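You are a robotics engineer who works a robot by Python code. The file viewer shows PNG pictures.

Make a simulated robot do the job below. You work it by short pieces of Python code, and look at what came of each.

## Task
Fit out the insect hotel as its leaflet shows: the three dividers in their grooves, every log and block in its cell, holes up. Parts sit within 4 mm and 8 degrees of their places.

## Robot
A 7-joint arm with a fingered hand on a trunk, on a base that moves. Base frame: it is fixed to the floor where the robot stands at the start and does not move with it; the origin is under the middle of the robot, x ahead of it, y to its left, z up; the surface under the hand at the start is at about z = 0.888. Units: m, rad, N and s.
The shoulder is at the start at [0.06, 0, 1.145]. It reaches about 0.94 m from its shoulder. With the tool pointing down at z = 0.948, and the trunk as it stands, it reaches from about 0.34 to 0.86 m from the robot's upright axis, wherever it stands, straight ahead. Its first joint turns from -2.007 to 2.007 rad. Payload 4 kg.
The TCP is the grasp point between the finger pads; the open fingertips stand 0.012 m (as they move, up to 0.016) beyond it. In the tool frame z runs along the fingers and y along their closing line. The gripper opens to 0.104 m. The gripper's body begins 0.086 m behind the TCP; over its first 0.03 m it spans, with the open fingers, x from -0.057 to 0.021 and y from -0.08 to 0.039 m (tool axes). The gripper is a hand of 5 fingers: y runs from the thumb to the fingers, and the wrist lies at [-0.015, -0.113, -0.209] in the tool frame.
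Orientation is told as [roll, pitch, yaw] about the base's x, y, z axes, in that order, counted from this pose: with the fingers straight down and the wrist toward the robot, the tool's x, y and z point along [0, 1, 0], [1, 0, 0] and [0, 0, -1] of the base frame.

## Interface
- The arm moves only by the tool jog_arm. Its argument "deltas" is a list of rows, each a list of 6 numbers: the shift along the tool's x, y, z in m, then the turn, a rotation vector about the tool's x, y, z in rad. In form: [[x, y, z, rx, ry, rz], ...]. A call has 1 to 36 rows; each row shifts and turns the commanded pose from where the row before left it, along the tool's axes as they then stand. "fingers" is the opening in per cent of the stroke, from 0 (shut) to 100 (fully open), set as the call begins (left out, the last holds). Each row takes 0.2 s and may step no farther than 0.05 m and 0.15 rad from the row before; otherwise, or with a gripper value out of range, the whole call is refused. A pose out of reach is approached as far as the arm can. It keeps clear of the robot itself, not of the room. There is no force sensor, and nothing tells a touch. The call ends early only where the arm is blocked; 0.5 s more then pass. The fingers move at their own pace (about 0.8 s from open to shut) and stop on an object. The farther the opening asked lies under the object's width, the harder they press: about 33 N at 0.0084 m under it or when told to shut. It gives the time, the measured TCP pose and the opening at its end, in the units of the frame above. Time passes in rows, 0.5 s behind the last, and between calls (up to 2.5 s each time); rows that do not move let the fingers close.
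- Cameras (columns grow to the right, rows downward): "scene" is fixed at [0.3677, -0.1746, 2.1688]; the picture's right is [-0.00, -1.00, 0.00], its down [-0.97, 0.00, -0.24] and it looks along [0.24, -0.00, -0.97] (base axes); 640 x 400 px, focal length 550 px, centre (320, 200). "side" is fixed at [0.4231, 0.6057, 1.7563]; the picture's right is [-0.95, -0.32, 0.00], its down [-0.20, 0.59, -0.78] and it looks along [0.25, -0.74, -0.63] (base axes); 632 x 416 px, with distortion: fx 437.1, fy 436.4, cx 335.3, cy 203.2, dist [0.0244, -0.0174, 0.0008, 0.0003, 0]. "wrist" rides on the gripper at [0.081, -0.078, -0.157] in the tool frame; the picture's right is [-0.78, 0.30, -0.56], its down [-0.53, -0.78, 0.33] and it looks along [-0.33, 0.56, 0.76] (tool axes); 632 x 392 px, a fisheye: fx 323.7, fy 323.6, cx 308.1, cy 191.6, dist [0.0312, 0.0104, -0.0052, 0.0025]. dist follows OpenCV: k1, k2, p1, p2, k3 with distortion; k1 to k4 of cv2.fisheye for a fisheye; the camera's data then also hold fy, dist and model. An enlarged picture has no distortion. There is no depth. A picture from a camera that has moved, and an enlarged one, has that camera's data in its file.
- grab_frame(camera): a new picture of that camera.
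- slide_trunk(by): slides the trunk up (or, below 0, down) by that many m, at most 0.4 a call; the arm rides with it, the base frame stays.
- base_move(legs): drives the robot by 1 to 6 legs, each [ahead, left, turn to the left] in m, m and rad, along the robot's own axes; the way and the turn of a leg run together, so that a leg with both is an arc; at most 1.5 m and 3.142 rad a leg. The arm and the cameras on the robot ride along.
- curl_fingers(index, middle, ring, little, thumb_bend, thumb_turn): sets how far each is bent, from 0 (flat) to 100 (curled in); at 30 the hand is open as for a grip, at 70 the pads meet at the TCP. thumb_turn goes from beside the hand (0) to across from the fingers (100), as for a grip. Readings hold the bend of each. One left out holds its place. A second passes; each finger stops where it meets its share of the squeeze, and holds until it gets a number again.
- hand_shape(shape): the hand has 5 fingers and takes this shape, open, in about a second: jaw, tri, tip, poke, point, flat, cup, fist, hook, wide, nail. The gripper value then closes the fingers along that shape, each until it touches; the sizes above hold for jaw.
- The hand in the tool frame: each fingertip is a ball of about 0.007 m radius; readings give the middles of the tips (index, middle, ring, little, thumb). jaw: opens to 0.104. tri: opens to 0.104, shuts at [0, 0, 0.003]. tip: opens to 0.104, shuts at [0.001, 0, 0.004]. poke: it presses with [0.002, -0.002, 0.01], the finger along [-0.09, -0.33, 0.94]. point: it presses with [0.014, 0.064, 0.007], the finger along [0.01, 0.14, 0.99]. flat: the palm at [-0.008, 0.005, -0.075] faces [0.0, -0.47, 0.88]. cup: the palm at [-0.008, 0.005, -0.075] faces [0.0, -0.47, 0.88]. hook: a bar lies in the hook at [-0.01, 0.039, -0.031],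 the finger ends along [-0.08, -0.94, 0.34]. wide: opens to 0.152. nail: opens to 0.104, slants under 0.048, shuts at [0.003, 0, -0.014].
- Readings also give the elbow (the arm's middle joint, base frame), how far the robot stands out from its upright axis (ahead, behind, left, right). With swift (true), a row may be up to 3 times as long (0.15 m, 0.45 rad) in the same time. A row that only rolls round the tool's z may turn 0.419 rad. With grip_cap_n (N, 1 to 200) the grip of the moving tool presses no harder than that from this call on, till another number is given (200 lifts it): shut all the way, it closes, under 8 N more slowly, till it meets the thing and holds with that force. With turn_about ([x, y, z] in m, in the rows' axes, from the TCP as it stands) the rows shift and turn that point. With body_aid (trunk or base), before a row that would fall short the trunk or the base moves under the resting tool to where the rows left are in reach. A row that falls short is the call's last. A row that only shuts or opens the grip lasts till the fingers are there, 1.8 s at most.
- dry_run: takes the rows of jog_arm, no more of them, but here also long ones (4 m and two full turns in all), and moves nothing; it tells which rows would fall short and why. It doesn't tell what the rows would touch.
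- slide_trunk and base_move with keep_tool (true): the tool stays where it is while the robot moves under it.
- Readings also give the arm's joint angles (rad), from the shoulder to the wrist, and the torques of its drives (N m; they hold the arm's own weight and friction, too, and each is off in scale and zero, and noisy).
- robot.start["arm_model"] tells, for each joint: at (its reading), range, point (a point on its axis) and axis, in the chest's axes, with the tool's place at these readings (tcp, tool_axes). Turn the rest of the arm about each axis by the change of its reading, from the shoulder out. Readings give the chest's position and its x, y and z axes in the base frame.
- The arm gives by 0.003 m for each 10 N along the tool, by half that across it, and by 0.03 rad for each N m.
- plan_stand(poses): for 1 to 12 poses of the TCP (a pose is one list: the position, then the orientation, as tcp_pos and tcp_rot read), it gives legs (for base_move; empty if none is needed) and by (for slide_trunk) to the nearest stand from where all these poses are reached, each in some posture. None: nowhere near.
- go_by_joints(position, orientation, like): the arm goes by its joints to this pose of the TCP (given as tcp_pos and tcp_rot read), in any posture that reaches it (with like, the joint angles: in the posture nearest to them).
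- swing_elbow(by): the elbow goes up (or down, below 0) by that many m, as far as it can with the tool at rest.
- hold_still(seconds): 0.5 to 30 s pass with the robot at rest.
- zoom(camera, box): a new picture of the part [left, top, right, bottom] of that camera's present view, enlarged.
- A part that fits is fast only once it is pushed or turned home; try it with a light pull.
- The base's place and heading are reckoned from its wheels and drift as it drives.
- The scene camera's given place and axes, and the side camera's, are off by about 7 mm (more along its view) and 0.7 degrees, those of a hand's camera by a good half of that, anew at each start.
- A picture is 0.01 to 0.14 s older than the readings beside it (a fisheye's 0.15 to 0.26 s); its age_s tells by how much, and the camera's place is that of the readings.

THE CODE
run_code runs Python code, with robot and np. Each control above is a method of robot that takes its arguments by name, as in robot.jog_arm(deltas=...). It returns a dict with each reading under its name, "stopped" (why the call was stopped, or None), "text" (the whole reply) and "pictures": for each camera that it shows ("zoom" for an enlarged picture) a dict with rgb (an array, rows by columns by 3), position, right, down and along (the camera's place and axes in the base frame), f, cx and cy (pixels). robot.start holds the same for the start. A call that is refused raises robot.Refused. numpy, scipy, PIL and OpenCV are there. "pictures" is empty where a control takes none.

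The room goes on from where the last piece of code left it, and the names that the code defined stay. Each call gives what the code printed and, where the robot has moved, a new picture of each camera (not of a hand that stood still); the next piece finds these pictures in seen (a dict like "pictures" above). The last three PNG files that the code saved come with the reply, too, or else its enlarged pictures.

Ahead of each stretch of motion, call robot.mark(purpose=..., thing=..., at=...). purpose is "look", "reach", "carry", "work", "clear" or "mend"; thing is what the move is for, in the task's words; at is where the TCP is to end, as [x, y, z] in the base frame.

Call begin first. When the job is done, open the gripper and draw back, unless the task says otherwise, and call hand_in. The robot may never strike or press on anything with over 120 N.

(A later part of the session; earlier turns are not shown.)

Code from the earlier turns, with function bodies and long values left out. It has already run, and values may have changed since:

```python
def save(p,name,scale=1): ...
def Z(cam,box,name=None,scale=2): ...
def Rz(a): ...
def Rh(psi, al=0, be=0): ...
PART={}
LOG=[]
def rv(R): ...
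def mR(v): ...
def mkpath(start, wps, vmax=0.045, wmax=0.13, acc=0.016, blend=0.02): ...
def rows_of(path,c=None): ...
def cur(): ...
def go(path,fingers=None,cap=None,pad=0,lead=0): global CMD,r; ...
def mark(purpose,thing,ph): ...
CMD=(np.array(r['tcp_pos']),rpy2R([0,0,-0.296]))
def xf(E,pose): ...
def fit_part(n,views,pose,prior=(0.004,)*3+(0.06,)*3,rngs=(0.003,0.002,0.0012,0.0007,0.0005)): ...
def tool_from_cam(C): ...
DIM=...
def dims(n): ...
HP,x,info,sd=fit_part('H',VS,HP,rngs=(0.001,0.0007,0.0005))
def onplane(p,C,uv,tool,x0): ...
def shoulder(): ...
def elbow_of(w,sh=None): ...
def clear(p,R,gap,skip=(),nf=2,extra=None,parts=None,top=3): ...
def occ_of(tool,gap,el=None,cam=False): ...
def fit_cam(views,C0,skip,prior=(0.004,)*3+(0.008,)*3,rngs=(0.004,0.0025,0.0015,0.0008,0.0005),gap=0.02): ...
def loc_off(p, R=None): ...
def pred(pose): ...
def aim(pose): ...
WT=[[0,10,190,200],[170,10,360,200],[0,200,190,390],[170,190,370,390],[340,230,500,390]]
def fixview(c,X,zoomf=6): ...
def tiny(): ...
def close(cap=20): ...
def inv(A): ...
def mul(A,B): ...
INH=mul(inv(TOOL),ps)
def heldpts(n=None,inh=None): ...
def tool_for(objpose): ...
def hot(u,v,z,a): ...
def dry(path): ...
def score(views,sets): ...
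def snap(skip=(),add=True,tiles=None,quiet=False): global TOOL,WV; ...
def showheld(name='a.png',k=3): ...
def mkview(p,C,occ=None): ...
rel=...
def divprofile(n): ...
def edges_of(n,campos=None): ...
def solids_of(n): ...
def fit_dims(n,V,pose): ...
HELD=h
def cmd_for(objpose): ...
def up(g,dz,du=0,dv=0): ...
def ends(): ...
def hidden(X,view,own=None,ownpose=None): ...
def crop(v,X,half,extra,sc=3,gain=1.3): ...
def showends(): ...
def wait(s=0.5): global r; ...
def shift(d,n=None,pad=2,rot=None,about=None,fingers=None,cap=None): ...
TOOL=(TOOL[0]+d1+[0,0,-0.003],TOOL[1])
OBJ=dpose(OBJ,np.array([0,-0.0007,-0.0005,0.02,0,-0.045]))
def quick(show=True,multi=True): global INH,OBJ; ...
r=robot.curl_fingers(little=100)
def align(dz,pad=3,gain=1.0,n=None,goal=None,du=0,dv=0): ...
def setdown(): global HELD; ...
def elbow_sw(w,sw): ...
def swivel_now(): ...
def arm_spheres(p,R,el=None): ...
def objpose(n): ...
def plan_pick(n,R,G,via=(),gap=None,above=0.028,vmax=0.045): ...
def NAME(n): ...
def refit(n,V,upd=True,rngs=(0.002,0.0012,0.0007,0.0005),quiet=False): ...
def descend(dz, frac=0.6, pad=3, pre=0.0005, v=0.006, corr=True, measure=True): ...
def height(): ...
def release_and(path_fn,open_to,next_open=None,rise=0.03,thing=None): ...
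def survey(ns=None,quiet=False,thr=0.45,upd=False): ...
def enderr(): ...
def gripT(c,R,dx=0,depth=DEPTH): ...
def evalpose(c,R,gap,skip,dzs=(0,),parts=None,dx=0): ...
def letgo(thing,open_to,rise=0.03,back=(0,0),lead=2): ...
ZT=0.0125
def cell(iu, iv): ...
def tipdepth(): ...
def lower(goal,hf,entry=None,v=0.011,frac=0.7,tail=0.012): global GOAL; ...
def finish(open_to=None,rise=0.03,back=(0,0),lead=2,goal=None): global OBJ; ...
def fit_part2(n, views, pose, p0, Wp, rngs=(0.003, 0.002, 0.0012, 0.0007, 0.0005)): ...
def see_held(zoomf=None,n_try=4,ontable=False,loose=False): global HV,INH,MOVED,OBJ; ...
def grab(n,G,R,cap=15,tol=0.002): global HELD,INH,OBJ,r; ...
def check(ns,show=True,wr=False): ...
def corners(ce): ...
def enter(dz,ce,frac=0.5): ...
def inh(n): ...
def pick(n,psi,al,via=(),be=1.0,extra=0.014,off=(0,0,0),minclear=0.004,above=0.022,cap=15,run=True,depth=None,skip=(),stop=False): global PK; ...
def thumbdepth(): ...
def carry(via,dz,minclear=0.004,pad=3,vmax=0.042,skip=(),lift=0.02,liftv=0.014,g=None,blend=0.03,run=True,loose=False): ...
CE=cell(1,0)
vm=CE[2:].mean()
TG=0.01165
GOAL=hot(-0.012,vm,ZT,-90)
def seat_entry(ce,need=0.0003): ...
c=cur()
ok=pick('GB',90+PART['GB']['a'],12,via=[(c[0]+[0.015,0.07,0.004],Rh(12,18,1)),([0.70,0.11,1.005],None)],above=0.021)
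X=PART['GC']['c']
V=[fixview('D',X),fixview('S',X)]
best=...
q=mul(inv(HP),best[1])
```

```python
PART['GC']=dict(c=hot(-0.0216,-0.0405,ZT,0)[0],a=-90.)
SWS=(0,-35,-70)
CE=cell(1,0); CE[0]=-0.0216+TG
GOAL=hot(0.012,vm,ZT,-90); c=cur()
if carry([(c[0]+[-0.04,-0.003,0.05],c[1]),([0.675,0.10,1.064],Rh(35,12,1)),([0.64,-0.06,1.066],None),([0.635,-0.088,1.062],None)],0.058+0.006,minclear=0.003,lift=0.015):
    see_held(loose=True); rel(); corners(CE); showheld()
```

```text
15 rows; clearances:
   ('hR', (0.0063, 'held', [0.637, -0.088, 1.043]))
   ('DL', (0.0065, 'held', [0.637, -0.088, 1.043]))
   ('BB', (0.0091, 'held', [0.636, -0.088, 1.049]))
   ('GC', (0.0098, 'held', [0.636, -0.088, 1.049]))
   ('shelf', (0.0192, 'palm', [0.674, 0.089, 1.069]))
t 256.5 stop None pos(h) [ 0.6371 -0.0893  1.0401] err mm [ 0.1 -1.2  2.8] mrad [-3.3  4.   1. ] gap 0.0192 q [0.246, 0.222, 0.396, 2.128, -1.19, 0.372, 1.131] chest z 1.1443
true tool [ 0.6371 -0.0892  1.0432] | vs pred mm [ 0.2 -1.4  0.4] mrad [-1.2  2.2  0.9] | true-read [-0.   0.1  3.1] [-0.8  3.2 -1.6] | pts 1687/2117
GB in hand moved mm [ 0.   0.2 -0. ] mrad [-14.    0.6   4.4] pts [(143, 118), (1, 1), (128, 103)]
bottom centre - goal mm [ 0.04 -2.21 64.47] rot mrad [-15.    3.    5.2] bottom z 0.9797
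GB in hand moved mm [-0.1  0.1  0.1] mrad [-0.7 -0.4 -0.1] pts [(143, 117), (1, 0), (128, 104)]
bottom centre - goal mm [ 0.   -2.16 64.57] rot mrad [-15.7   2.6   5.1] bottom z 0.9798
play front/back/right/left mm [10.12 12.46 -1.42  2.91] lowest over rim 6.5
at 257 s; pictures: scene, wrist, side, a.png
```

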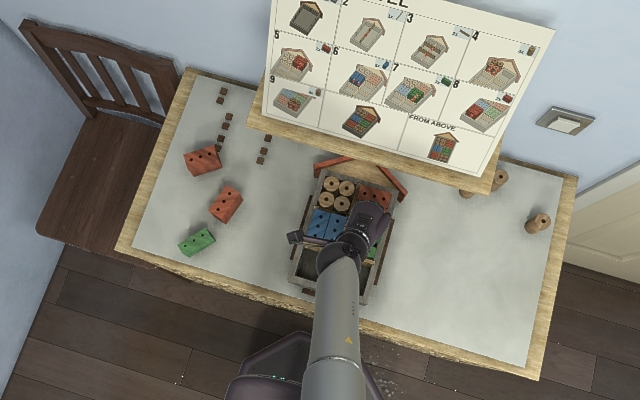

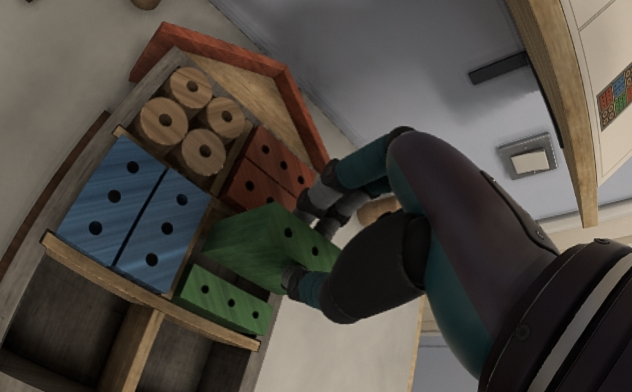

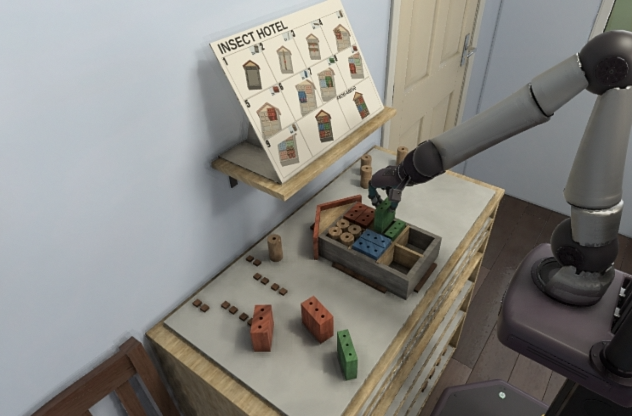

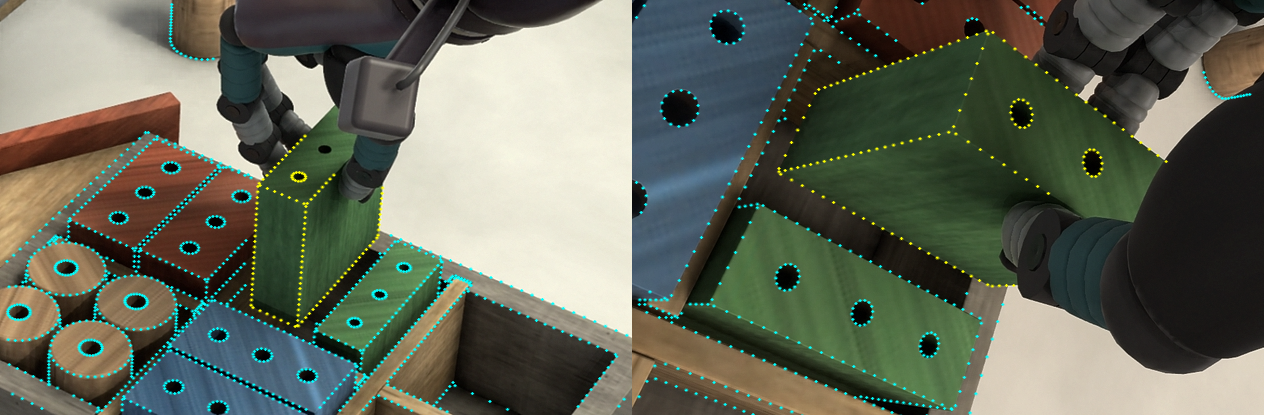

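```python
if seat_entry(CE):
    hf=tipdepth()+0.0015; print('tip depth',tipdepth(),thumbdepth())
    mark('work','green block',tool_for(hot(-0.003,vm,ZT+hf,-90))[0])
    c=cur(); b=mul(inv(HP),OBJ)[0]; u_push=cell(1,0)[0]+3*TG-0.0006
    e1=c[0]+HP[1]@[0.005-b[0],0,hf+0.002-height()]; e2=c[0]+HP[1]@[u_push-b[0],0,hf-height()]
    go(mkpath(c,[(e1,c[1],0.01),(e2,c[1],0.0025)],acc=0.005,blend=0.004),pad=2); PART['GC']['c']=hot(-0.0255,-0.0405,ZT,0)[0]
    snap(skip=['GC']); see_held(); rel(); check(['GC'],wr=True,show=False)
showheld()
```

```text
play front/back/right/left mm [10.12 12.46 -1.42  2.91] lowest over rim 6.5
t 257.6 stop None pos(h) [ 0.6355 -0.0872  1.0367] err mm [-1.3 -0.7  2.9] mrad [-3.  -0.9 -5.7] gap 0.0192 q [0.232, 0.227, 0.386, 2.133, -1.223, 0.367, 1.182] chest z 1.1443
true tool [ 0.6371 -0.0873  1.0402] | vs pred mm [ 0.3 -0.9  0.8] mrad [-1.1 -1.7 -5.1] | true-read [ 1.6 -0.1  3.5] [-1.   4.5 -0.8] | pts 1647/2078
GB in hand moved mm [ 0.  -0.  -0.2] mrad [0.1 1.3 0.6] pts [(143, 120), (1, 1), (121, 96)]
bottom centre - goal mm [ 0.33  0.31 61.38] rot mrad [-6.1 -1.2 -3.3] bottom z 0.9766
play front/back/right/left mm [10.51 12.19  1.07  0.45] lowest over rim 3.6
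t 259.1 stop None pos(h) [ 0.6342 -0.0864  1.0284] err mm [-2.3  0.4  2.5] mrad [-3.  -0.9 -5.7] gap 0.0192 q [0.211, 0.243, 0.367, 2.143, -1.292, 0.36, 1.253] chest z 1.1443
true tool [ 0.6358 -0.0867  1.0328] | vs pred mm [-0.7  0.2  1.1] mrad [-1.1 -1.5 -3.8] | true-read [ 1.6 -0.3  4.4] [-0.9  4.7 -0.1] | pts 1610/2015
GB in hand moved mm [ 0.1 -0.  -0.1] mrad [-2.7 -0.2 -0.6] pts [(131, 110), (1, 1), (111, 82)]
bottom centre - goal mm [-0.95  0.74 53.85] rot mrad [-8.7 -1.2 -3.2] bottom z 0.9691
play front/back/right/left mm [ 9.24 13.47  1.5   0.02] lowest over rim -4.0
tip depth 0.018687087435946603 0.018466848014247132
t 261.3 stop None pos(h) [ 0.6211 -0.0878  0.9956] err mm [-1.  -1.1  3.3] mrad [-3.1 -2.9 -5.7] gap 0.0192 q [0.19, 0.304, 0.344, 2.21, -1.648, 0.354, 1.62] chest z 1.1443
true tool [ 0.6228 -0.0875  0.9984] | vs pred mm [ 0.5 -0.6 -0.2] mrad [-1.3 -2.4 -3.6] | true-read [1.7 0.3 2.8] [-0.4  6.1 -0.4] | pts 1349/1602
GB in hand moved mm [-0.1  0.   0.2] mrad [9.6 1.8 7.3] pts [(78, 73), (1, 1), (55, 38)]
bottom centre - goal mm [-14.1    0.59  19.66] rot mrad [ 1.3 -0.1  3.7] bottom z 0.9349
GC in hotel mm [-25.58 -40.6   12.15] yaw -90.08 pts [(47, 17), (52, 45)]
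at 261 s; pictures: scene, wrist, side, a.png
```

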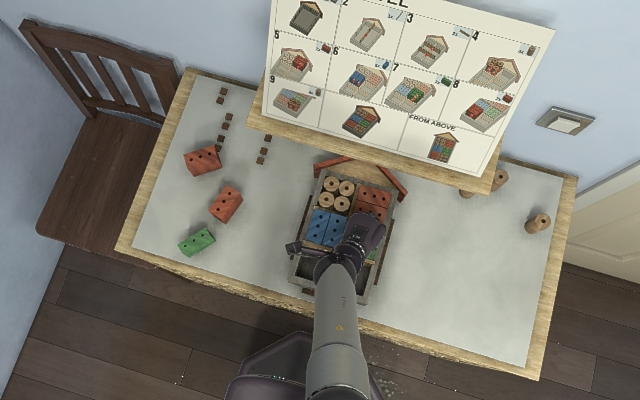

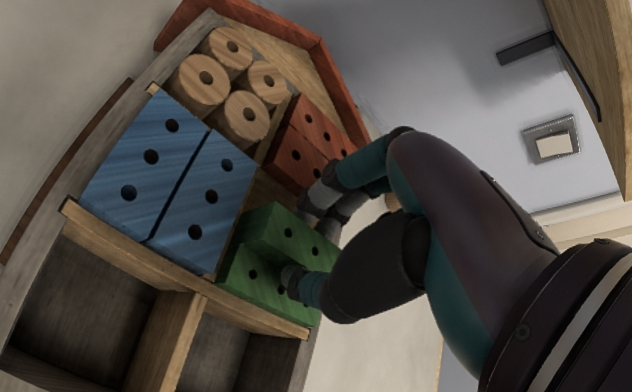

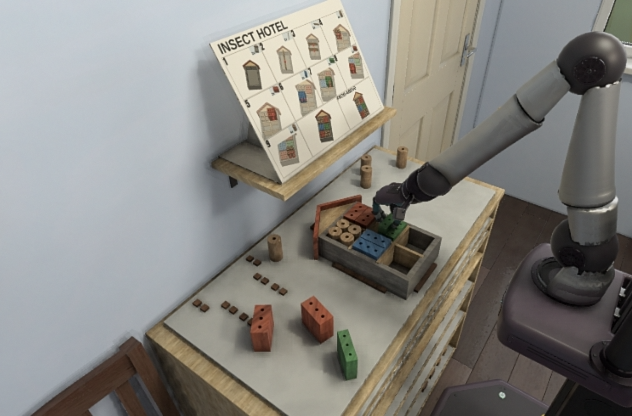

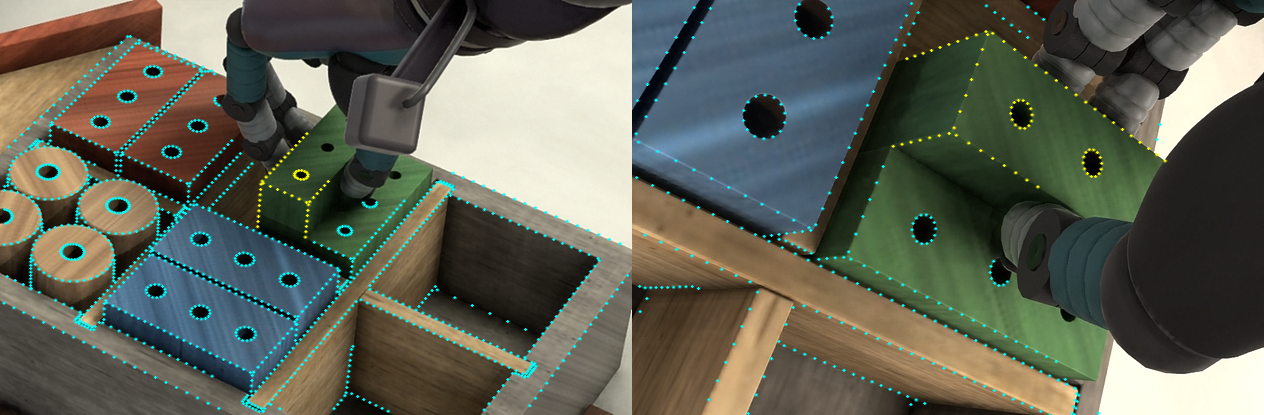

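```python
print(HELD, GOAL, CE, cur())
print(rel(), height(), tipdepth(), thumbdepth())
```

```text
GB (array([ 0.6354, -0.0897,  0.9852]), array([[ 0.0001,  1.    ,  0.0013],
       [-1.    ,  0.0001, -0.0017],
       [-0.0017, -0.0013,  1.    ]])) [-0.01    0.0363 -0.078  -0.0044] (array([ 0.6221, -0.0867,  0.9923]), array([[ 0.0517,  0.9985,  0.0183],
       [ 0.9799, -0.0472, -0.1939],
       [-0.1928,  0.028 , -0.9808]]))
bottom centre - goal mm [-14.1    0.59  19.66] rot mrad [ 1.3 -0.1  3.7] bottom z 0.9349
None 0.019655970857134795 0.018854520031735822 0.018658807803213377
at 261 s; pictures: none, as the robot has not moved
```

```python
print(DIM); print({k:(inh(k)[:3]*1000).round(1).tolist() for k in PART})
print(r['finger_gap'], {k:r[k] for k in r if 'bend' in k or 'finger' in k})
corners(cell(1,0))
Z('scene',[250,100,450,225],'b.png',1)
showheld()
```

```text
{'R': [0.072, 0.0357, 0.07], 'B': [0.072, 0.0357, 0.07], 'G': [0.072, 0.0233, 0.07], 'L': [0.0357, 0.0357, 0.07], 'DL': [0.2473, 0.008, 0.0576], 'D': [0.1653, 0.008, 0.0576]}
{'GA': [-109.5, 314.1, -0.4], 'LC': [221.2, 163.0, 0.1], 'LF': [158.5, -418.7, 1.3], 'LG': [232.7, -305.4, 1.1], 'LH': [197.5, -250.9, 0.9], 'RA': [78.0, 366.5, -0.3], 'RB': [-6.2, 280.2, -0.1], 'DL': [-0.0, -0.4, 0.1], 'D1': [40.3, 0.2, 0.4], 'D2': [-41.7, -0.3, 0.2], 'LB': [101.1, 59.1, 12.1], 'LA': [100.7, 23.4, 12.4], 'LD': [63.0, 59.9, 12.1], 'LE': [63.2, 24.2, 12.3], 'RC': [100.7, -40.5, 12.4], 'RD': [63.1, -41.4, 12.4], 'BB': [0.5, 21.7, 12.2], 'BA': [-1.0, 59.8, 12.1], 'GC': [-25.6, -40.6, 12.1]}
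0.0192 {'finger_gap': 0.0192, 'bend': [64.0, 64.0, 99.0, 100.0, 62.0, 100.0], 'fingertips': [[0.0083, 0.014, 0.0042], [-0.0097, 0.0157, 0.0046], [-0.0242, -0.0079, -0.0614], [-0.0353, -0.0089, -0.067], [0.0, -0.0191, 0.0038]]}
play front/back/right/left mm [23.85 26.61  1.34  0.17] lowest over rim -37.9
at 261 s; pictures: b.png, a.png
```

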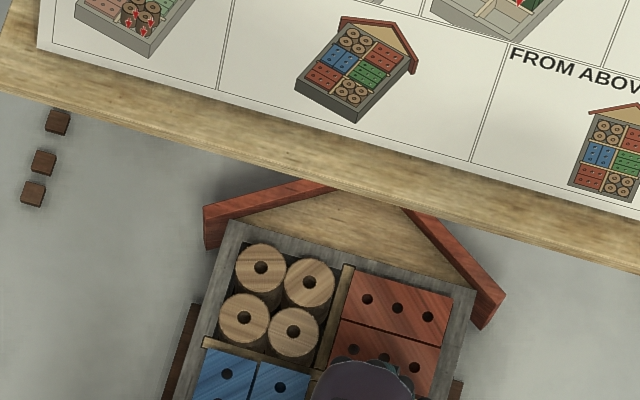

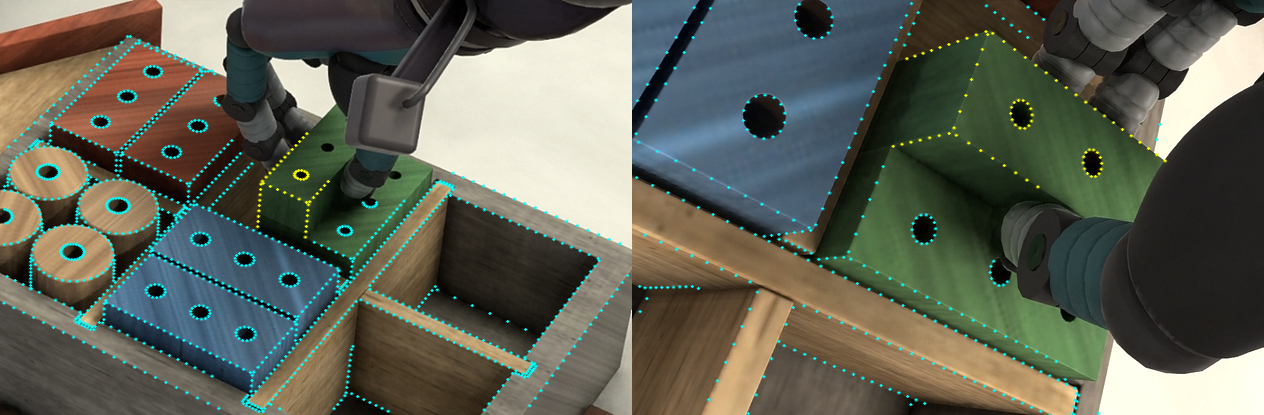

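```python
CE=cell(1,0); GOAL=hot(CE[1]-TG,vm,ZT,-90)
mark('carry',NAME(HELD),tool_for(up(GOAL,0.0197))[0])
e=(GOAL[0]-OBJ[0])@HP[1]; print(e)
c=cur(); d=HP[1]@np.array([e[0]-0.0002,e[1],0.0003])
go(mkpath(c,[(c[0]+d,c[1],0.009)],acc=0.005),pad=2); snap(); see_held(); rel(); corners(CE); print(tipdepth(),height()); showheld()
```

```text
[ 0.0267 -0.0005 -0.0197]
t 262.8 stop None pos(h) [ 0.6479 -0.0882  0.9953] err mm [-0.7 -1.   2.8] mrad [-3.  -0.9 -5.7] gap 0.0192 q [0.185, 0.361, 0.339, 2.128, -1.587, 0.361, 1.536] chest z 1.1443
true tool [ 0.6482 -0.0881  0.9974] | vs pred mm [-0.5 -0.6 -1.4] mrad [-0.7 -0.8 -3.7] | true-read [0.3 0.1 2.1] [ 0.1  5.9 -0.8] | pts 1270/1579
GB in hand moved mm [ 0.1  0.  -0.1] mrad [ 1.9 -2.  -1.6] pts [(104, 91), (1, 1), (73, 19)]
bottom centre - goal mm [-1.18  0.22 18.58] rot mrad [ 3.7 -0.3  1.7] bottom z 0.9338
play front/back/right/left mm [49.49  1.11  1.    0.56] lowest over rim -39.1
0.01879706933627867 0.0185824838564476
at 263 s; pictures: scene, wrist, side, a.png
```

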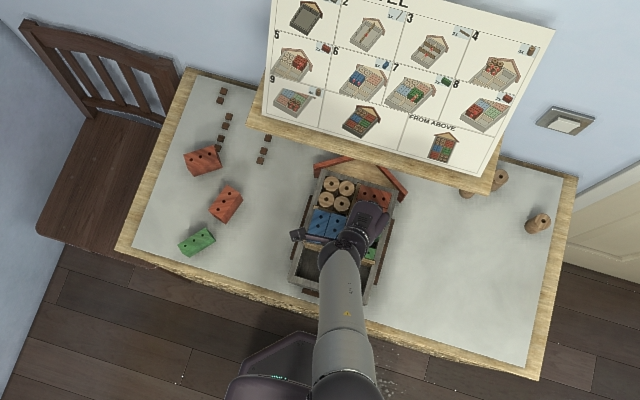

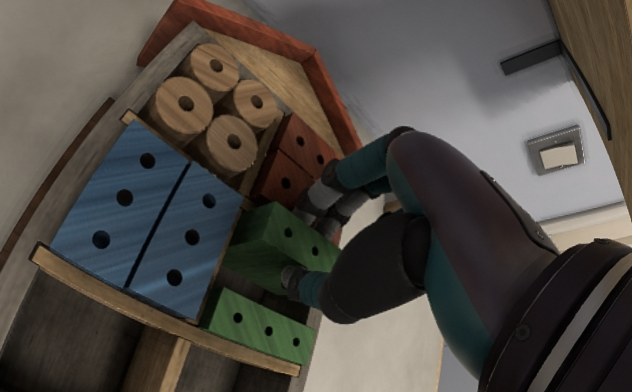

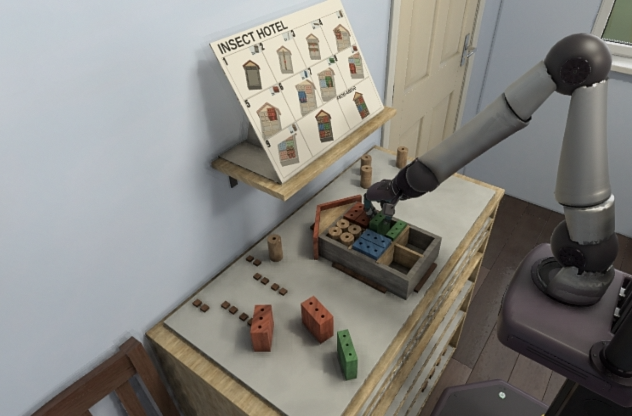

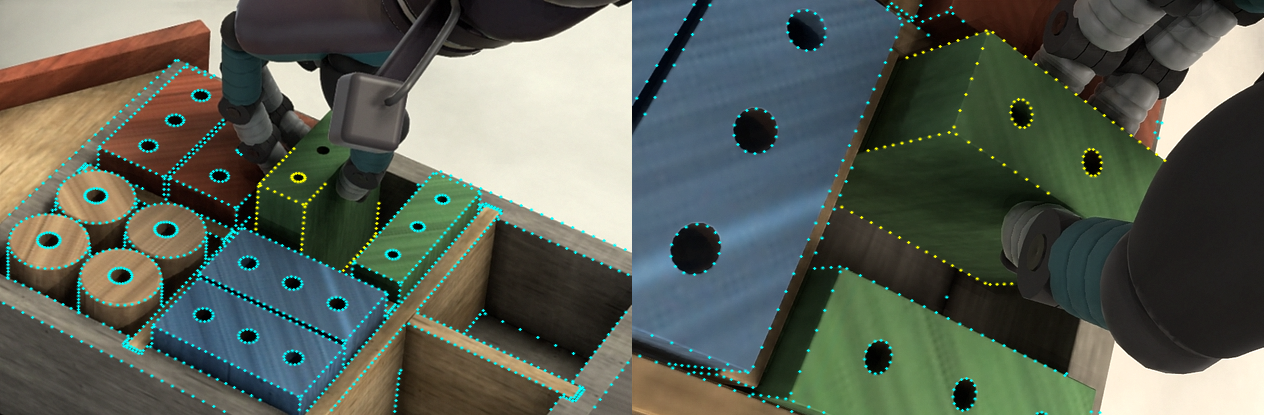

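```python
print('INH',INH[0])
shift([0.0011,-0.0002,0.0005],n=1,pad=1); snap(); see_held(); rel(); corners(CE); print(tipdepth(),height())
def ease(clr=0.0005):
    # open each side by itself to just clear the part
    global r
    t=np.array(r['fingertips']); b=r['bend']; w=dims(HELD)[1]
    ex=(w-r['finger_gap'])/2+clr+0.0003
    bi=30+(0.059-(t[0,1]+ex))/0.0013; bm=30+(0.059-(t[1,1]+ex))/0.0013; bt=30+(0.060+(t[4,1]-ex))/0.0013
    bi=min(bi,b[0]-1.2); bm=min(bm,b[1]-1.2); bt=min(bt,b[4]-1.2)
    r=robot.curl_fingers(index=float(bi),middle=float(bm),thumb_bend=float(bt)); r['cmd']=CMD; LOG.append(r)
    print('asked',bi,bm,bt,'gap',r['finger_gap'],r['bend'],np.array(r['fingertips'])[[0,1,4]].ravel())
mark('clear',NAME(HELD),cur()[0]+[0,0,0.03])
ease()
X=GOAL[0]; V=[fixview('D',X)]; w=Z('wrist',WT[3]); save(np.hstack([crop(V[0],X,190,[],sc=2)[:380], w['rgb'][:380]]),'a.png')
```

```text
INH [-0.003  -0.0011 -0.0059]
t 263.4 stop None pos(h) [ 0.6493 -0.0884  0.9951] err mm [-0.5 -1.   2.1] mrad [-2.   0.1 -2.6] gap 0.0192 q [0.185, 0.365, 0.339, 2.122, -1.583, 0.361, 1.531] chest z 1.1443
true tool [ 0.649  -0.0877  0.9976] | vs pred mm [-0.8  0.  -1.5] mrad [-1.2 -1.6 -2.6] | true-read [-0.3  0.7  2.5] [-1.4  4.1 -3.1] | pts 1265/1584
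GB in hand moved mm [-0. -0.  0.] mrad [ 2.4 -0.1  1.6] pts [(104, 93), (1, 1), (71, 18)]
bottom centre - goal mm [-0.36  0.69 18.85] rot mrad [ 5.6 -1.3  4. ] bottom z 0.934
play front/back/right/left mm [50.22  0.21  1.44  0.06] lowest over rim -38.9
0.01882930681681183 0.018849382303269997
asked 62.42307692307692 61.11538461538461 59.269230769230774 gap 0.0256 [62.0, 61.0, 99.0, 100.0, 59.0, 100.0] [ 0.0067  0.0171  0.0035 -0.0094  0.0193  0.004  -0.0017 -0.022   0.0031]
at 265 s; pictures: scene, wrist, side, a.png
```

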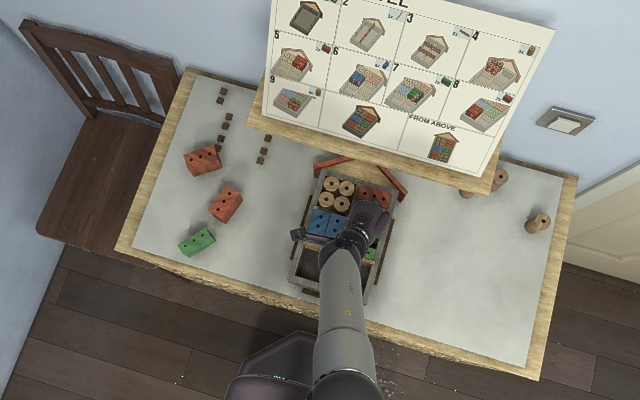

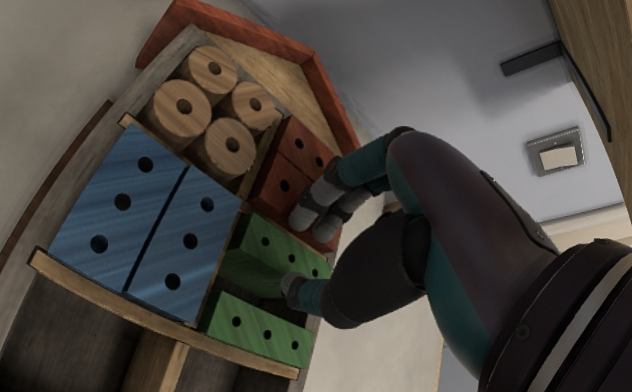

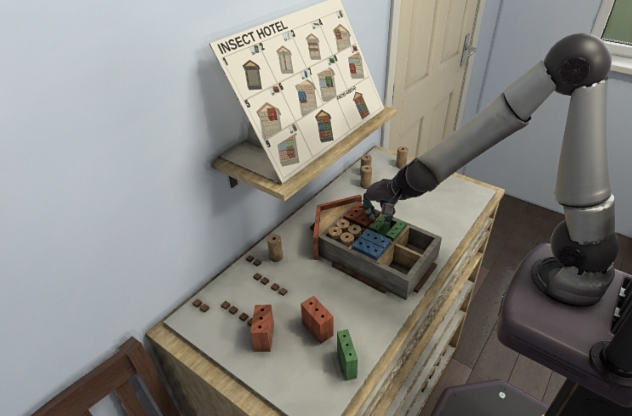

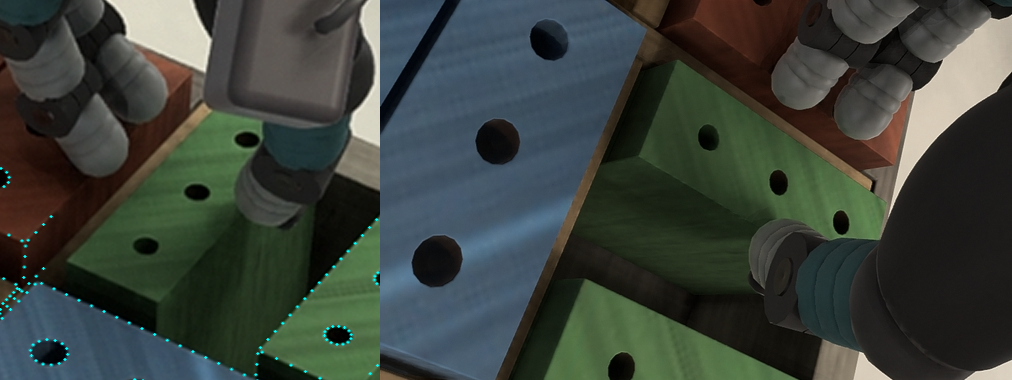

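```python
OBJ=GOAL; setdown(); snap(skip=['GB'],add=False); check(['GB','GC'],wr=True)
print(survey(['GA','RA','RB','LC','LF','LG','LH']))
for psi,al in [(49.5,0),(49.5,10)]:
    print(psi,al,evalpose(PART['GA']['c'],Rh(psi,al,1),0.0373,['GA'],dzs=(0,0.02)))
print(PART['GA'], cur()[0])
```

```text
true tool [ 0.6503 -0.0879  0.9979] | vs pred mm [ 0.6 -0.2 -1.1] mrad [-0.6 -1.7 -2.9] | true-read [0.9 0.3 2.6] [-1.   2.9 -0.6] | pts 1333/1646
GB in hotel mm [ 23.   -41.27  12.56] yaw -89.96 pts [(66, 49), (104, 91)]
GC in hotel mm [-25.68 -40.58  12.22] yaw -89.98 pts [(113, 79), (17, 17), (112, 104)]
GA moved mm [0. 0. 0.] yaw 0.0 pts 355/402 
RA moved mm [0. 0. 0.] yaw -0.0 pts 388/426 
RB moved mm [-0. -0. -0.] yaw -0.0 pts 382/426 
LC moved mm [0. 0. 0.] yaw 0.0 pts 119/144 
LF moved mm [ 0.2 -0.2 -0. ] yaw -0.0 pts 190/266 
LG moved mm [ 0.1 -0.  -0. ] yaw 0.0 pts 147/199 
LH moved mm [ 0.1 -0.1 -0. ] yaw 0.0 pts 114/148 
[]
49.5 0 ((0.037, 'RB', 'curl'), 0.364)
49.5 10 ((0.0466, 'RB', 'f1'), 0.363)
{'c': array([0.5138, 0.2656, 0.9731]), 'a': -40.395852097101205} [ 0.6498 -0.0874  0.993 ]
at 265 s; pictures: b.png
```

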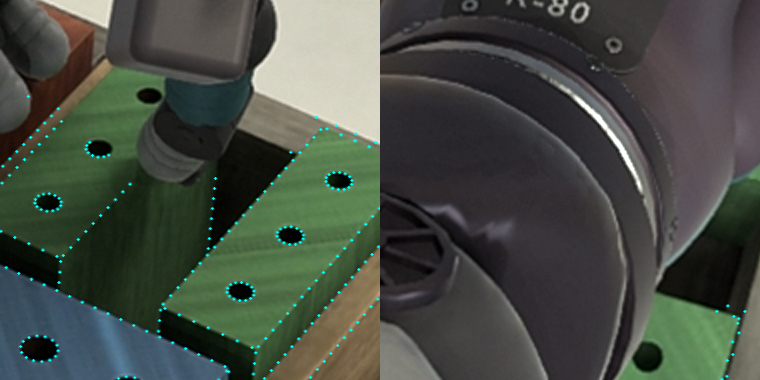

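```python
c=cur()
via=[(c[0]+[0,0,0.035],c[1],0.02),((0.56,0.15,1.045),None)]
psi=PART['GA']['a']+90
pick('GA',psi,0,via=[(c[0]+[0,0,0.035],c[1]),((0.55,0.19,1.035),None)],run=False); dry(PK[4])
for al in (0,6,12):
    g=hot(-0.0013,vm,ZT,-90); R=Rh(0,al,1); G=gripT(g[0]+[0,0,0.02],R)
    t=robot.dry_run(deltas=rows_of([(G,R)])[0]); print(al,t['text'][:600])
```

```text
16 rows; clearances:
   ('RD', (0.0011, 'f0', [0.65, -0.088, 0.998]))
   ('GB', (0.0067, 'th', [0.65, -0.088, 0.998]))
   ('GA', (0.0067, 'f1', [0.514, 0.265, 0.975]))
   ('GC', (0.0088, 'th', [0.65, -0.088, 0.998]))
   ('D1', (0.0147, 'f0', [0.65, -0.088, 0.998]))
reach 0.364
NOT RUN
every row is in reach

0 every row is in reach
fingertips at the last pose, as now bent (base frame): [[0.589, -0.263, 1.0], [0.586, -0.28, 1.001], [0.555, -0.286, 1.065], [0.55, -0.296, 1.071], [0.549, -0.26, 1.001]]
6 every row is in reach
fingertips at the last pose, as now bent (base frame): [[0.589, -0.263, 1.0], [0.586, -0.28, 1.002], [0.557, -0.279, 1.067], [0.552, -0.289, 1.075], [0.549, -0.26, 1.001]]
12 every row is in reach
fingertips at the last pose, as now bent (base frame): [[0.589, -0.263, 0.999], [0.586, -0.279, 1.003], [0.56, -0.273, 1.069], [0.555, -0.281, 1.077], [0.549, -0.26, 1.001]]
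at 265 s; pictures: scene, wrist, side, 1128_zoom.png, 1129_zoom.png
```

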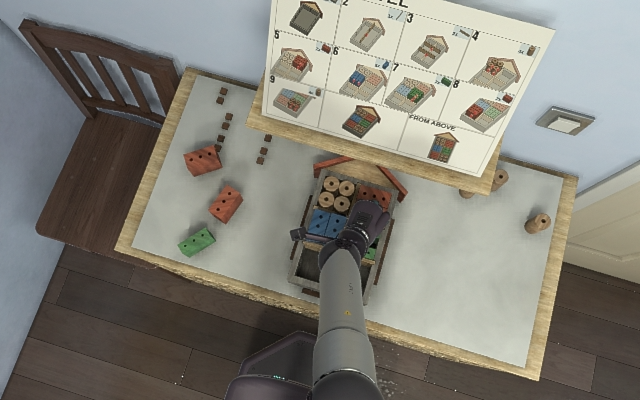

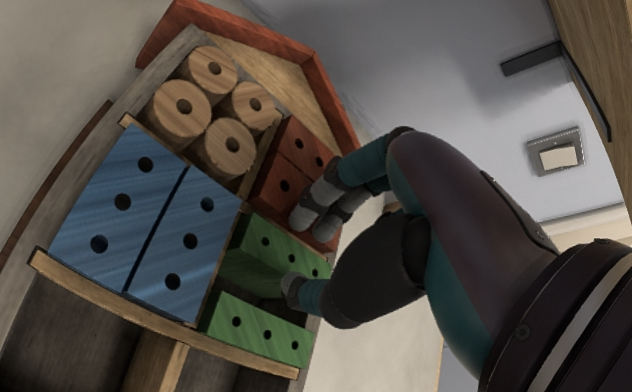

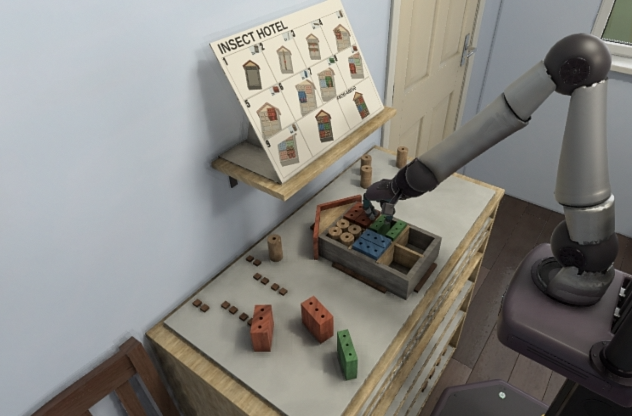

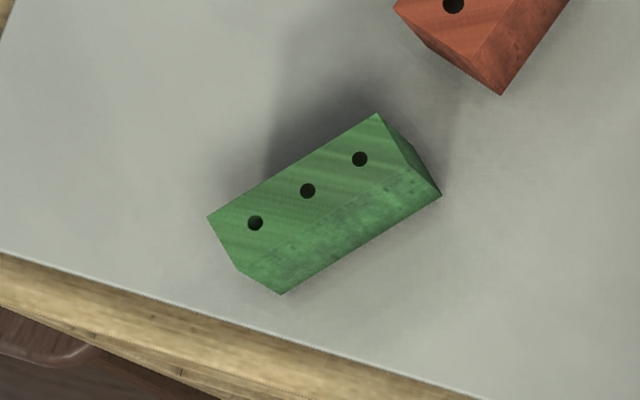

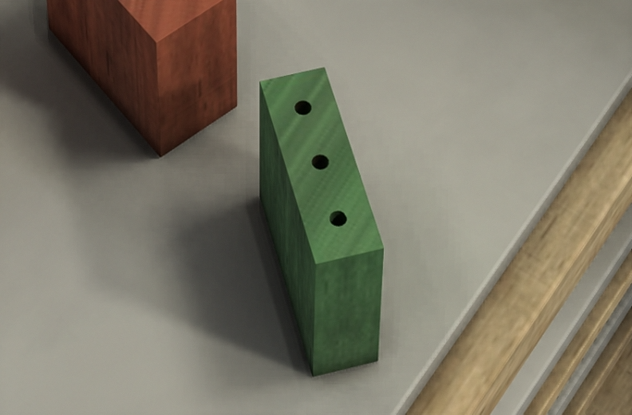

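```python
letgo(NAME('GB'),(0.0233+0.014)/0.00104,rise=0.025,lead=0)
c=cur()
ok=pick('GA',psi,0,via=[(c[0]+[-0.01,0.03,0.02],c[1]),((0.55,0.19,1.035),None)])
if ok: showheld()
```

```text
t 266.0 stop None pos(h) [ 0.6499 -0.0878  1.0209] err mm [ 0.1 -0.4  2.9] mrad [-1.9  1.1 -5.6] gap 0.0368 q [0.22, 0.298, 0.375, 2.105, -1.353, 0.368, 1.299] chest z 1.1443
16 rows; clearances:
   ('GA', (0.0068, 'f1', [0.514, 0.265, 0.978]))
   ('RD', (0.0245, 'f0', [0.649, -0.085, 1.021]))
   ('GB', (0.0268, 'th', [0.649, -0.085, 1.021]))
   ('GC', (0.0273, 'th', [0.649, -0.085, 1.021]))
   ('RB', (0.0366, 'curl', [0.514, 0.266, 0.969]))
reach 0.364
t 269.8 stop None pos(h) [0.5114 0.2666 0.9631] err mm [-1.3 -0.3  0.7] mrad [-6.7  2.4  1.2] gap 0.0368 q [-0.99, 0.478, -0.218, 2.053, -1.196, -0.133, 1.196] chest z 1.1437
true tool [0.5143 0.267  0.9678] | vs pred mm [ 0.6  1.4 -0.9] mrad [-2.7  1.9  2.1] | true-read [2.9 0.4 4.7] [-1.8  5.3  0.6] | pts 136/151
off grip mm (x,y,z tool) [0.5 1.4 0.9] swivel 6
t 271.3 stop None pos(h) [0.5114 0.2665 0.9628] err mm [-1.3 -0.4  0.4] mrad [-6.7  2.4  0.2] gap 0.0174 q [-0.991, 0.478, -0.218, 2.053, -1.192, -0.133, 1.192] chest z 1.1437
gap 0.0192 [64.0, 64.0, 99.0, 100.0, 62.0, 100.0] [ 0.008   0.0144  0.0038 -0.0091  0.0145  0.003   0.     -0.0192  0.0032]
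true tool [0.5142 0.2666 0.968 ] | vs pred mm [ 0.  0. -0.] mrad [-0.  0.  0.] | true-read [2.8 0.1 5.2] [-1.   4.8  1.1] | pts 0/0
GA in hand moved mm [ 0.4 -0.6  0.2] mrad [ 4.7 -5.5 15.9] pts [(138, 125), (2, 1), (153, 118)]
at 272 s; pictures: scene, wrist, side, a.png
```

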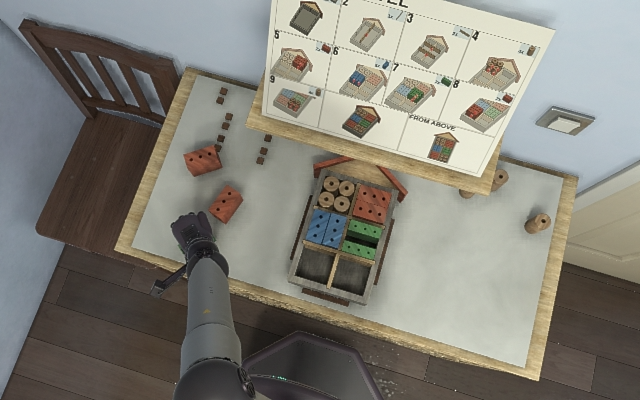

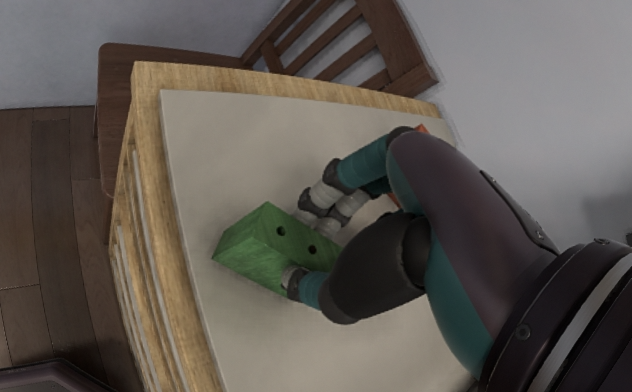

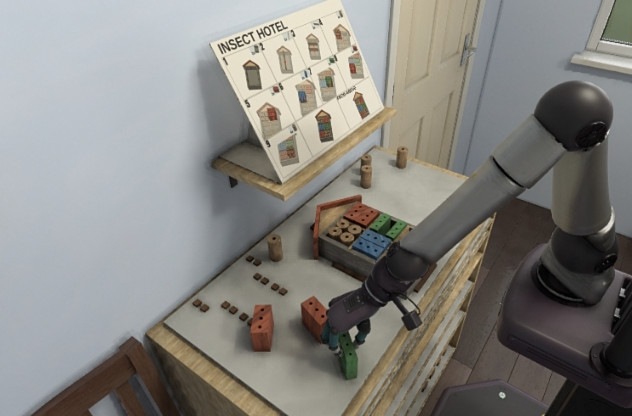

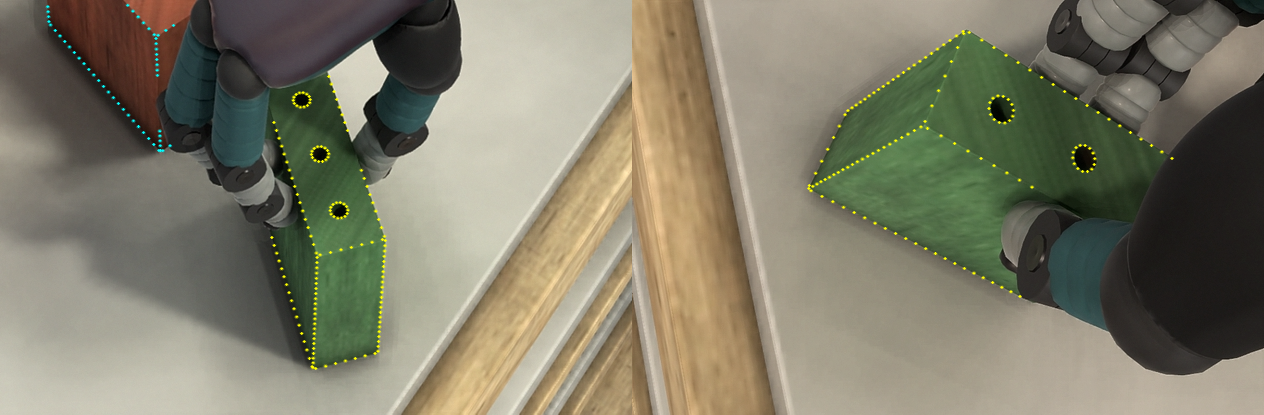

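```python
check(['GB','GC'])
a,b=inh('GC'),inh('GB'); CE=cell(1,0); CE[0]=a[0]+TG; CE[1]=b[0]-TG; print(CE)
GOAL=hot((CE[0]+CE[1])/2,vm,ZT,-90)
c=cur()
ok=carry([((0.525,0.24,1.055),c[1]),((0.60,0.03,1.068),None)],0.074,minclear=0.003)
if ok: corners(CE); showheld()
```

```text
GB in hotel mm [ 23.01 -41.55  12.27] yaw -90.04 pts [(125, 94), (171, 134)]
GC in hotel mm [-25.76 -40.59  12.21] yaw -89.94 pts [(110, 79), (112, 104)]
[-0.0141  0.0114 -0.078  -0.0044]
20 rows; clearances:
   ('GC', (0.0044, 'held', [0.623, -0.089, 1.054]))
   ('GB', (0.0044, 'held', [0.623, -0.089, 1.054]))
   ('BB', (0.006, 'held', [0.622, -0.083, 1.055]))
   ('BA', (0.0119, 'held', [0.614, -0.041, 1.061]))
   ('hR', (0.0162, 'held', [0.623, -0.089, 1.054]))
t 277.1 stop None pos(h) [ 0.6226 -0.089   1.0524] err mm [-0.8 -0.1  4. ] mrad [0.5 2.8 1.9] gap 0.0191 q [0.703, 0.178, 0.721, 2.155, -0.483, 0.216, 0.421] chest z 1.1449
true tool [ 0.6228 -0.0888  1.0548] | vs pred mm [-0.4  0.1  0.9] mrad [2.5 2.5 2. ] | true-read [0.2 0.3 2.4] [-0.6  5.  -1.4] | pts 1717/2110
GA in hand moved mm [-0.2  0.1  0.7] mrad [-13.2  -4.1  -0.3] pts [(137, 124), (2, 1), (172, 128), (47, 45)]
bottom centre - goal mm [-0.48 -0.64 75.66] rot mrad [-10.5  -1.4   1.5] bottom z 0.9909
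play front/back/right/left mm [0.55 1.51 0.14 1.42] lowest over rim 17.8
at 277 s; pictures: scene, wrist, side, b.png, a.png
```

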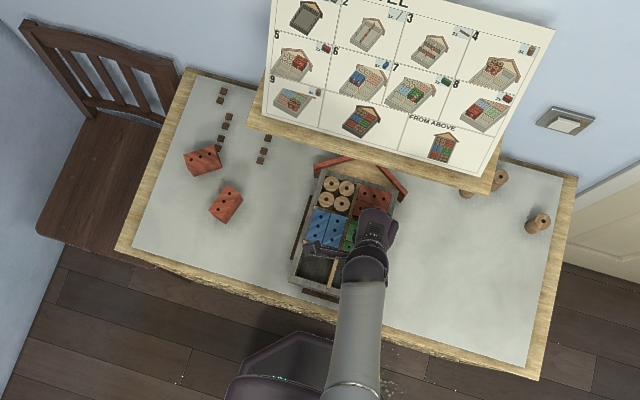

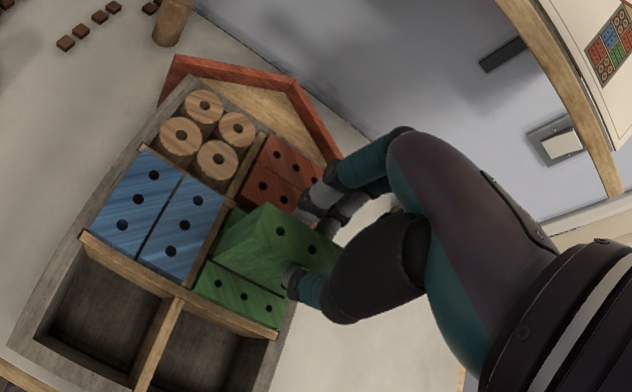

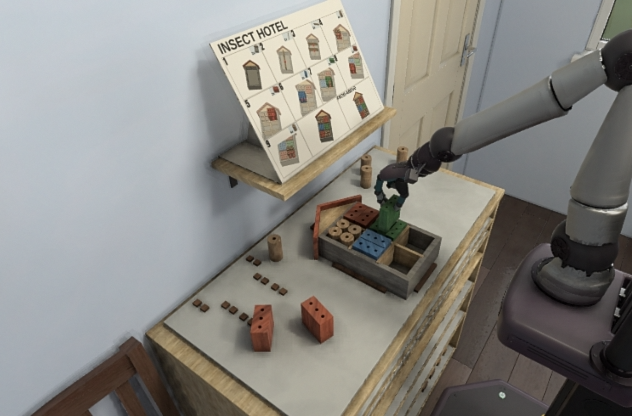

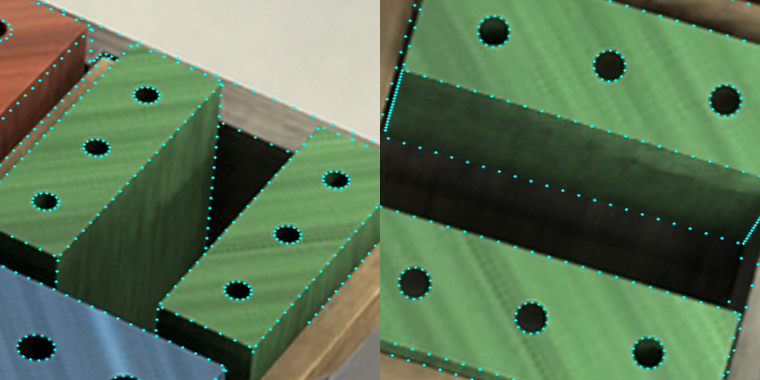

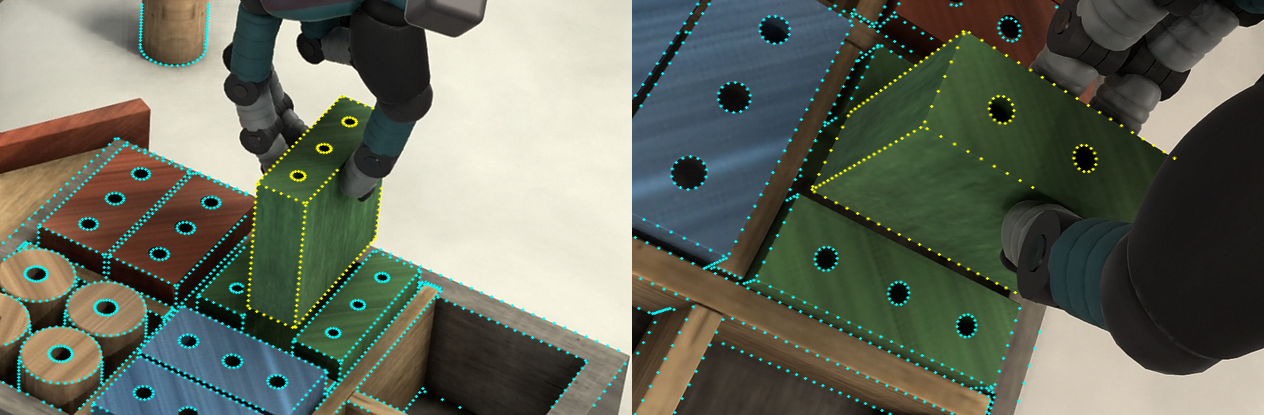

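```python
descend(height()-0.0615,frac=0.7,v=0.005,pad=2); corners(CE); showheld()
```

```text
t 278.6 stop None pos(h) [ 0.6227 -0.0896  1.0374] err mm [-1.2 -0.9  3.1] mrad [ 0.2  4.7 -4. ] gap 0.0191 q [0.59, 0.209, 0.602, 2.168, -0.585, 0.173, 0.527] chest z 1.1449
true tool [ 0.6238 -0.0897  1.0407] | vs pred mm [ 0.1 -0.9  0.6] mrad [-5.   1.6  1.6] | true-read [ 1.1 -0.   3.3] [-7.   2.9  4.2] | pts 1668/2052
GA in hand moved mm [-0.3  0.5 -1. ] mrad [ 4.   0.5 -6.8] pts [(113, 11), (2, 0), (147, 95), (43, 38)]
bottom centre - goal mm [ 0.17 -0.79 60.54] rot mrad [-5.9 -0.1 -6.6] bottom z 0.9758
play front/back/right/left mm [ 1.02  0.67 -0.06  1.51] lowest over rim 2.8
at 279 s; pictures: scene, wrist, side, a.png
```

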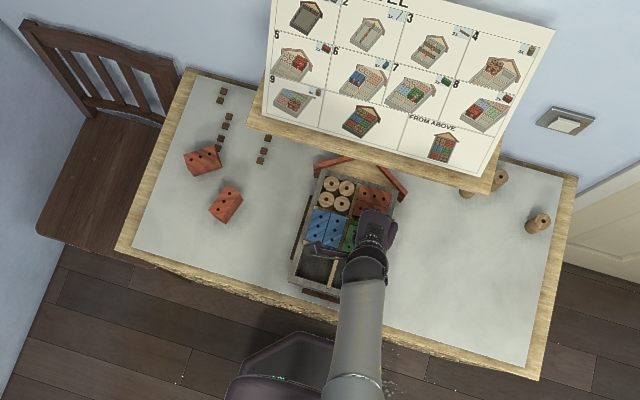

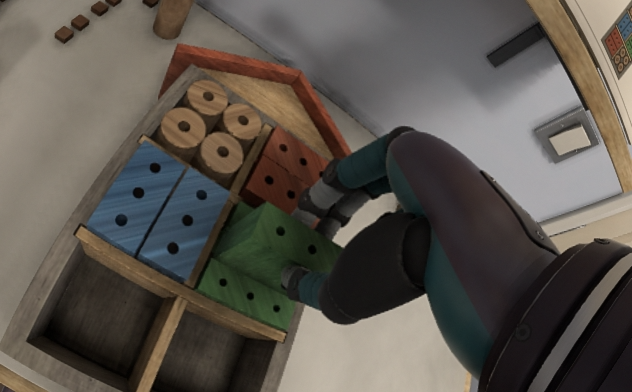

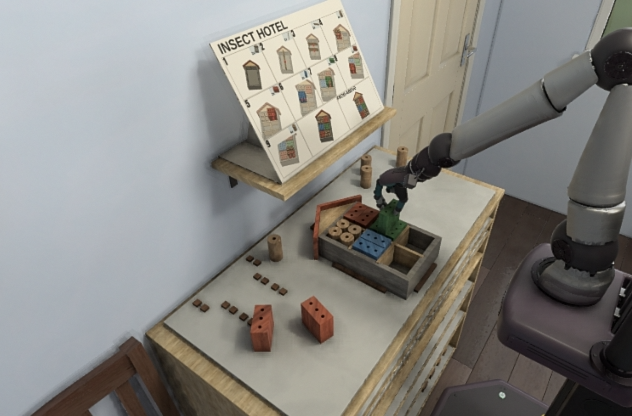

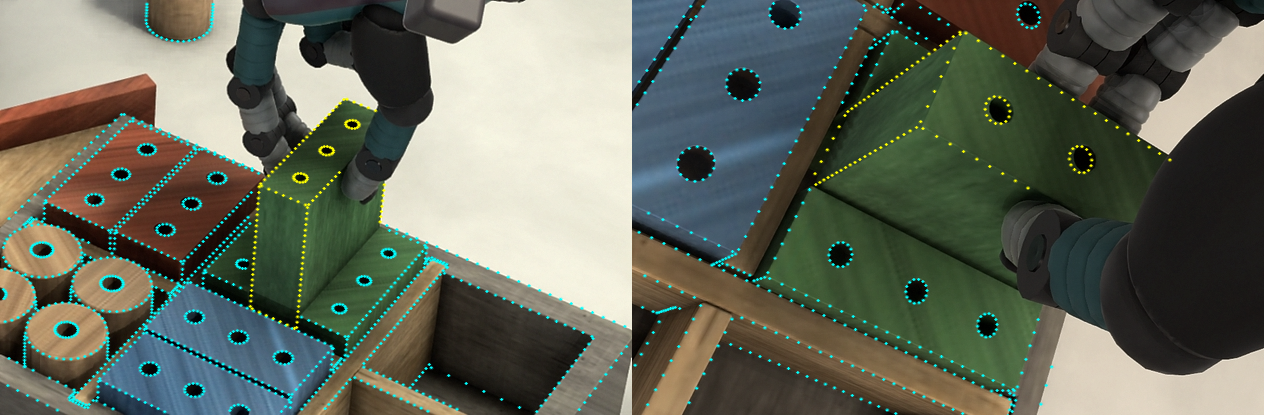

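```python
OBJ=(OBJ[0]-np.array([-0.3,0.5,-1.0])/1000, mR(-np.array([4,0.5,-6.8])/1000)@OBJ[1]); INH=mul(inv(TOOL),OBJ); INH0=INH
rel(); corners(CE); showheld('b.png')
snap(add=False); see_held(n_try=8); rel(); corners(CE); showheld()
```

```text
bottom centre - goal mm [ 0.51 -1.57 61.54] rot mrad [-9.9 -0.7  0.2] bottom z 0.9768
play front/back/right/left mm [ 1.59  0.57 -0.77  2.36] lowest over rim 3.7
true tool [ 0.6238 -0.0897  1.0407] | vs pred mm [ 0.1 -0.8  0.5] mrad [-4.3  1.4  1.4] | true-read [ 1.1 -0.   3.3] [-7.   2.9  4.2] | pts 1669/2052
GA in hand moved mm [-0.3  0.5 -1. ] mrad [ 3.9  0.9 -6.4] pts [(113, 11), (2, 0), (147, 87), (43, 38)]
bottom centre - goal mm [ 0.16 -0.79 60.52] rot mrad [-6.   0.3 -6.2] bottom z 0.9757
play front/back/right/left mm [ 1.03  0.7  -0.06  1.52] lowest over rim 2.8
at 279 s; pictures: b.png, a.png
```

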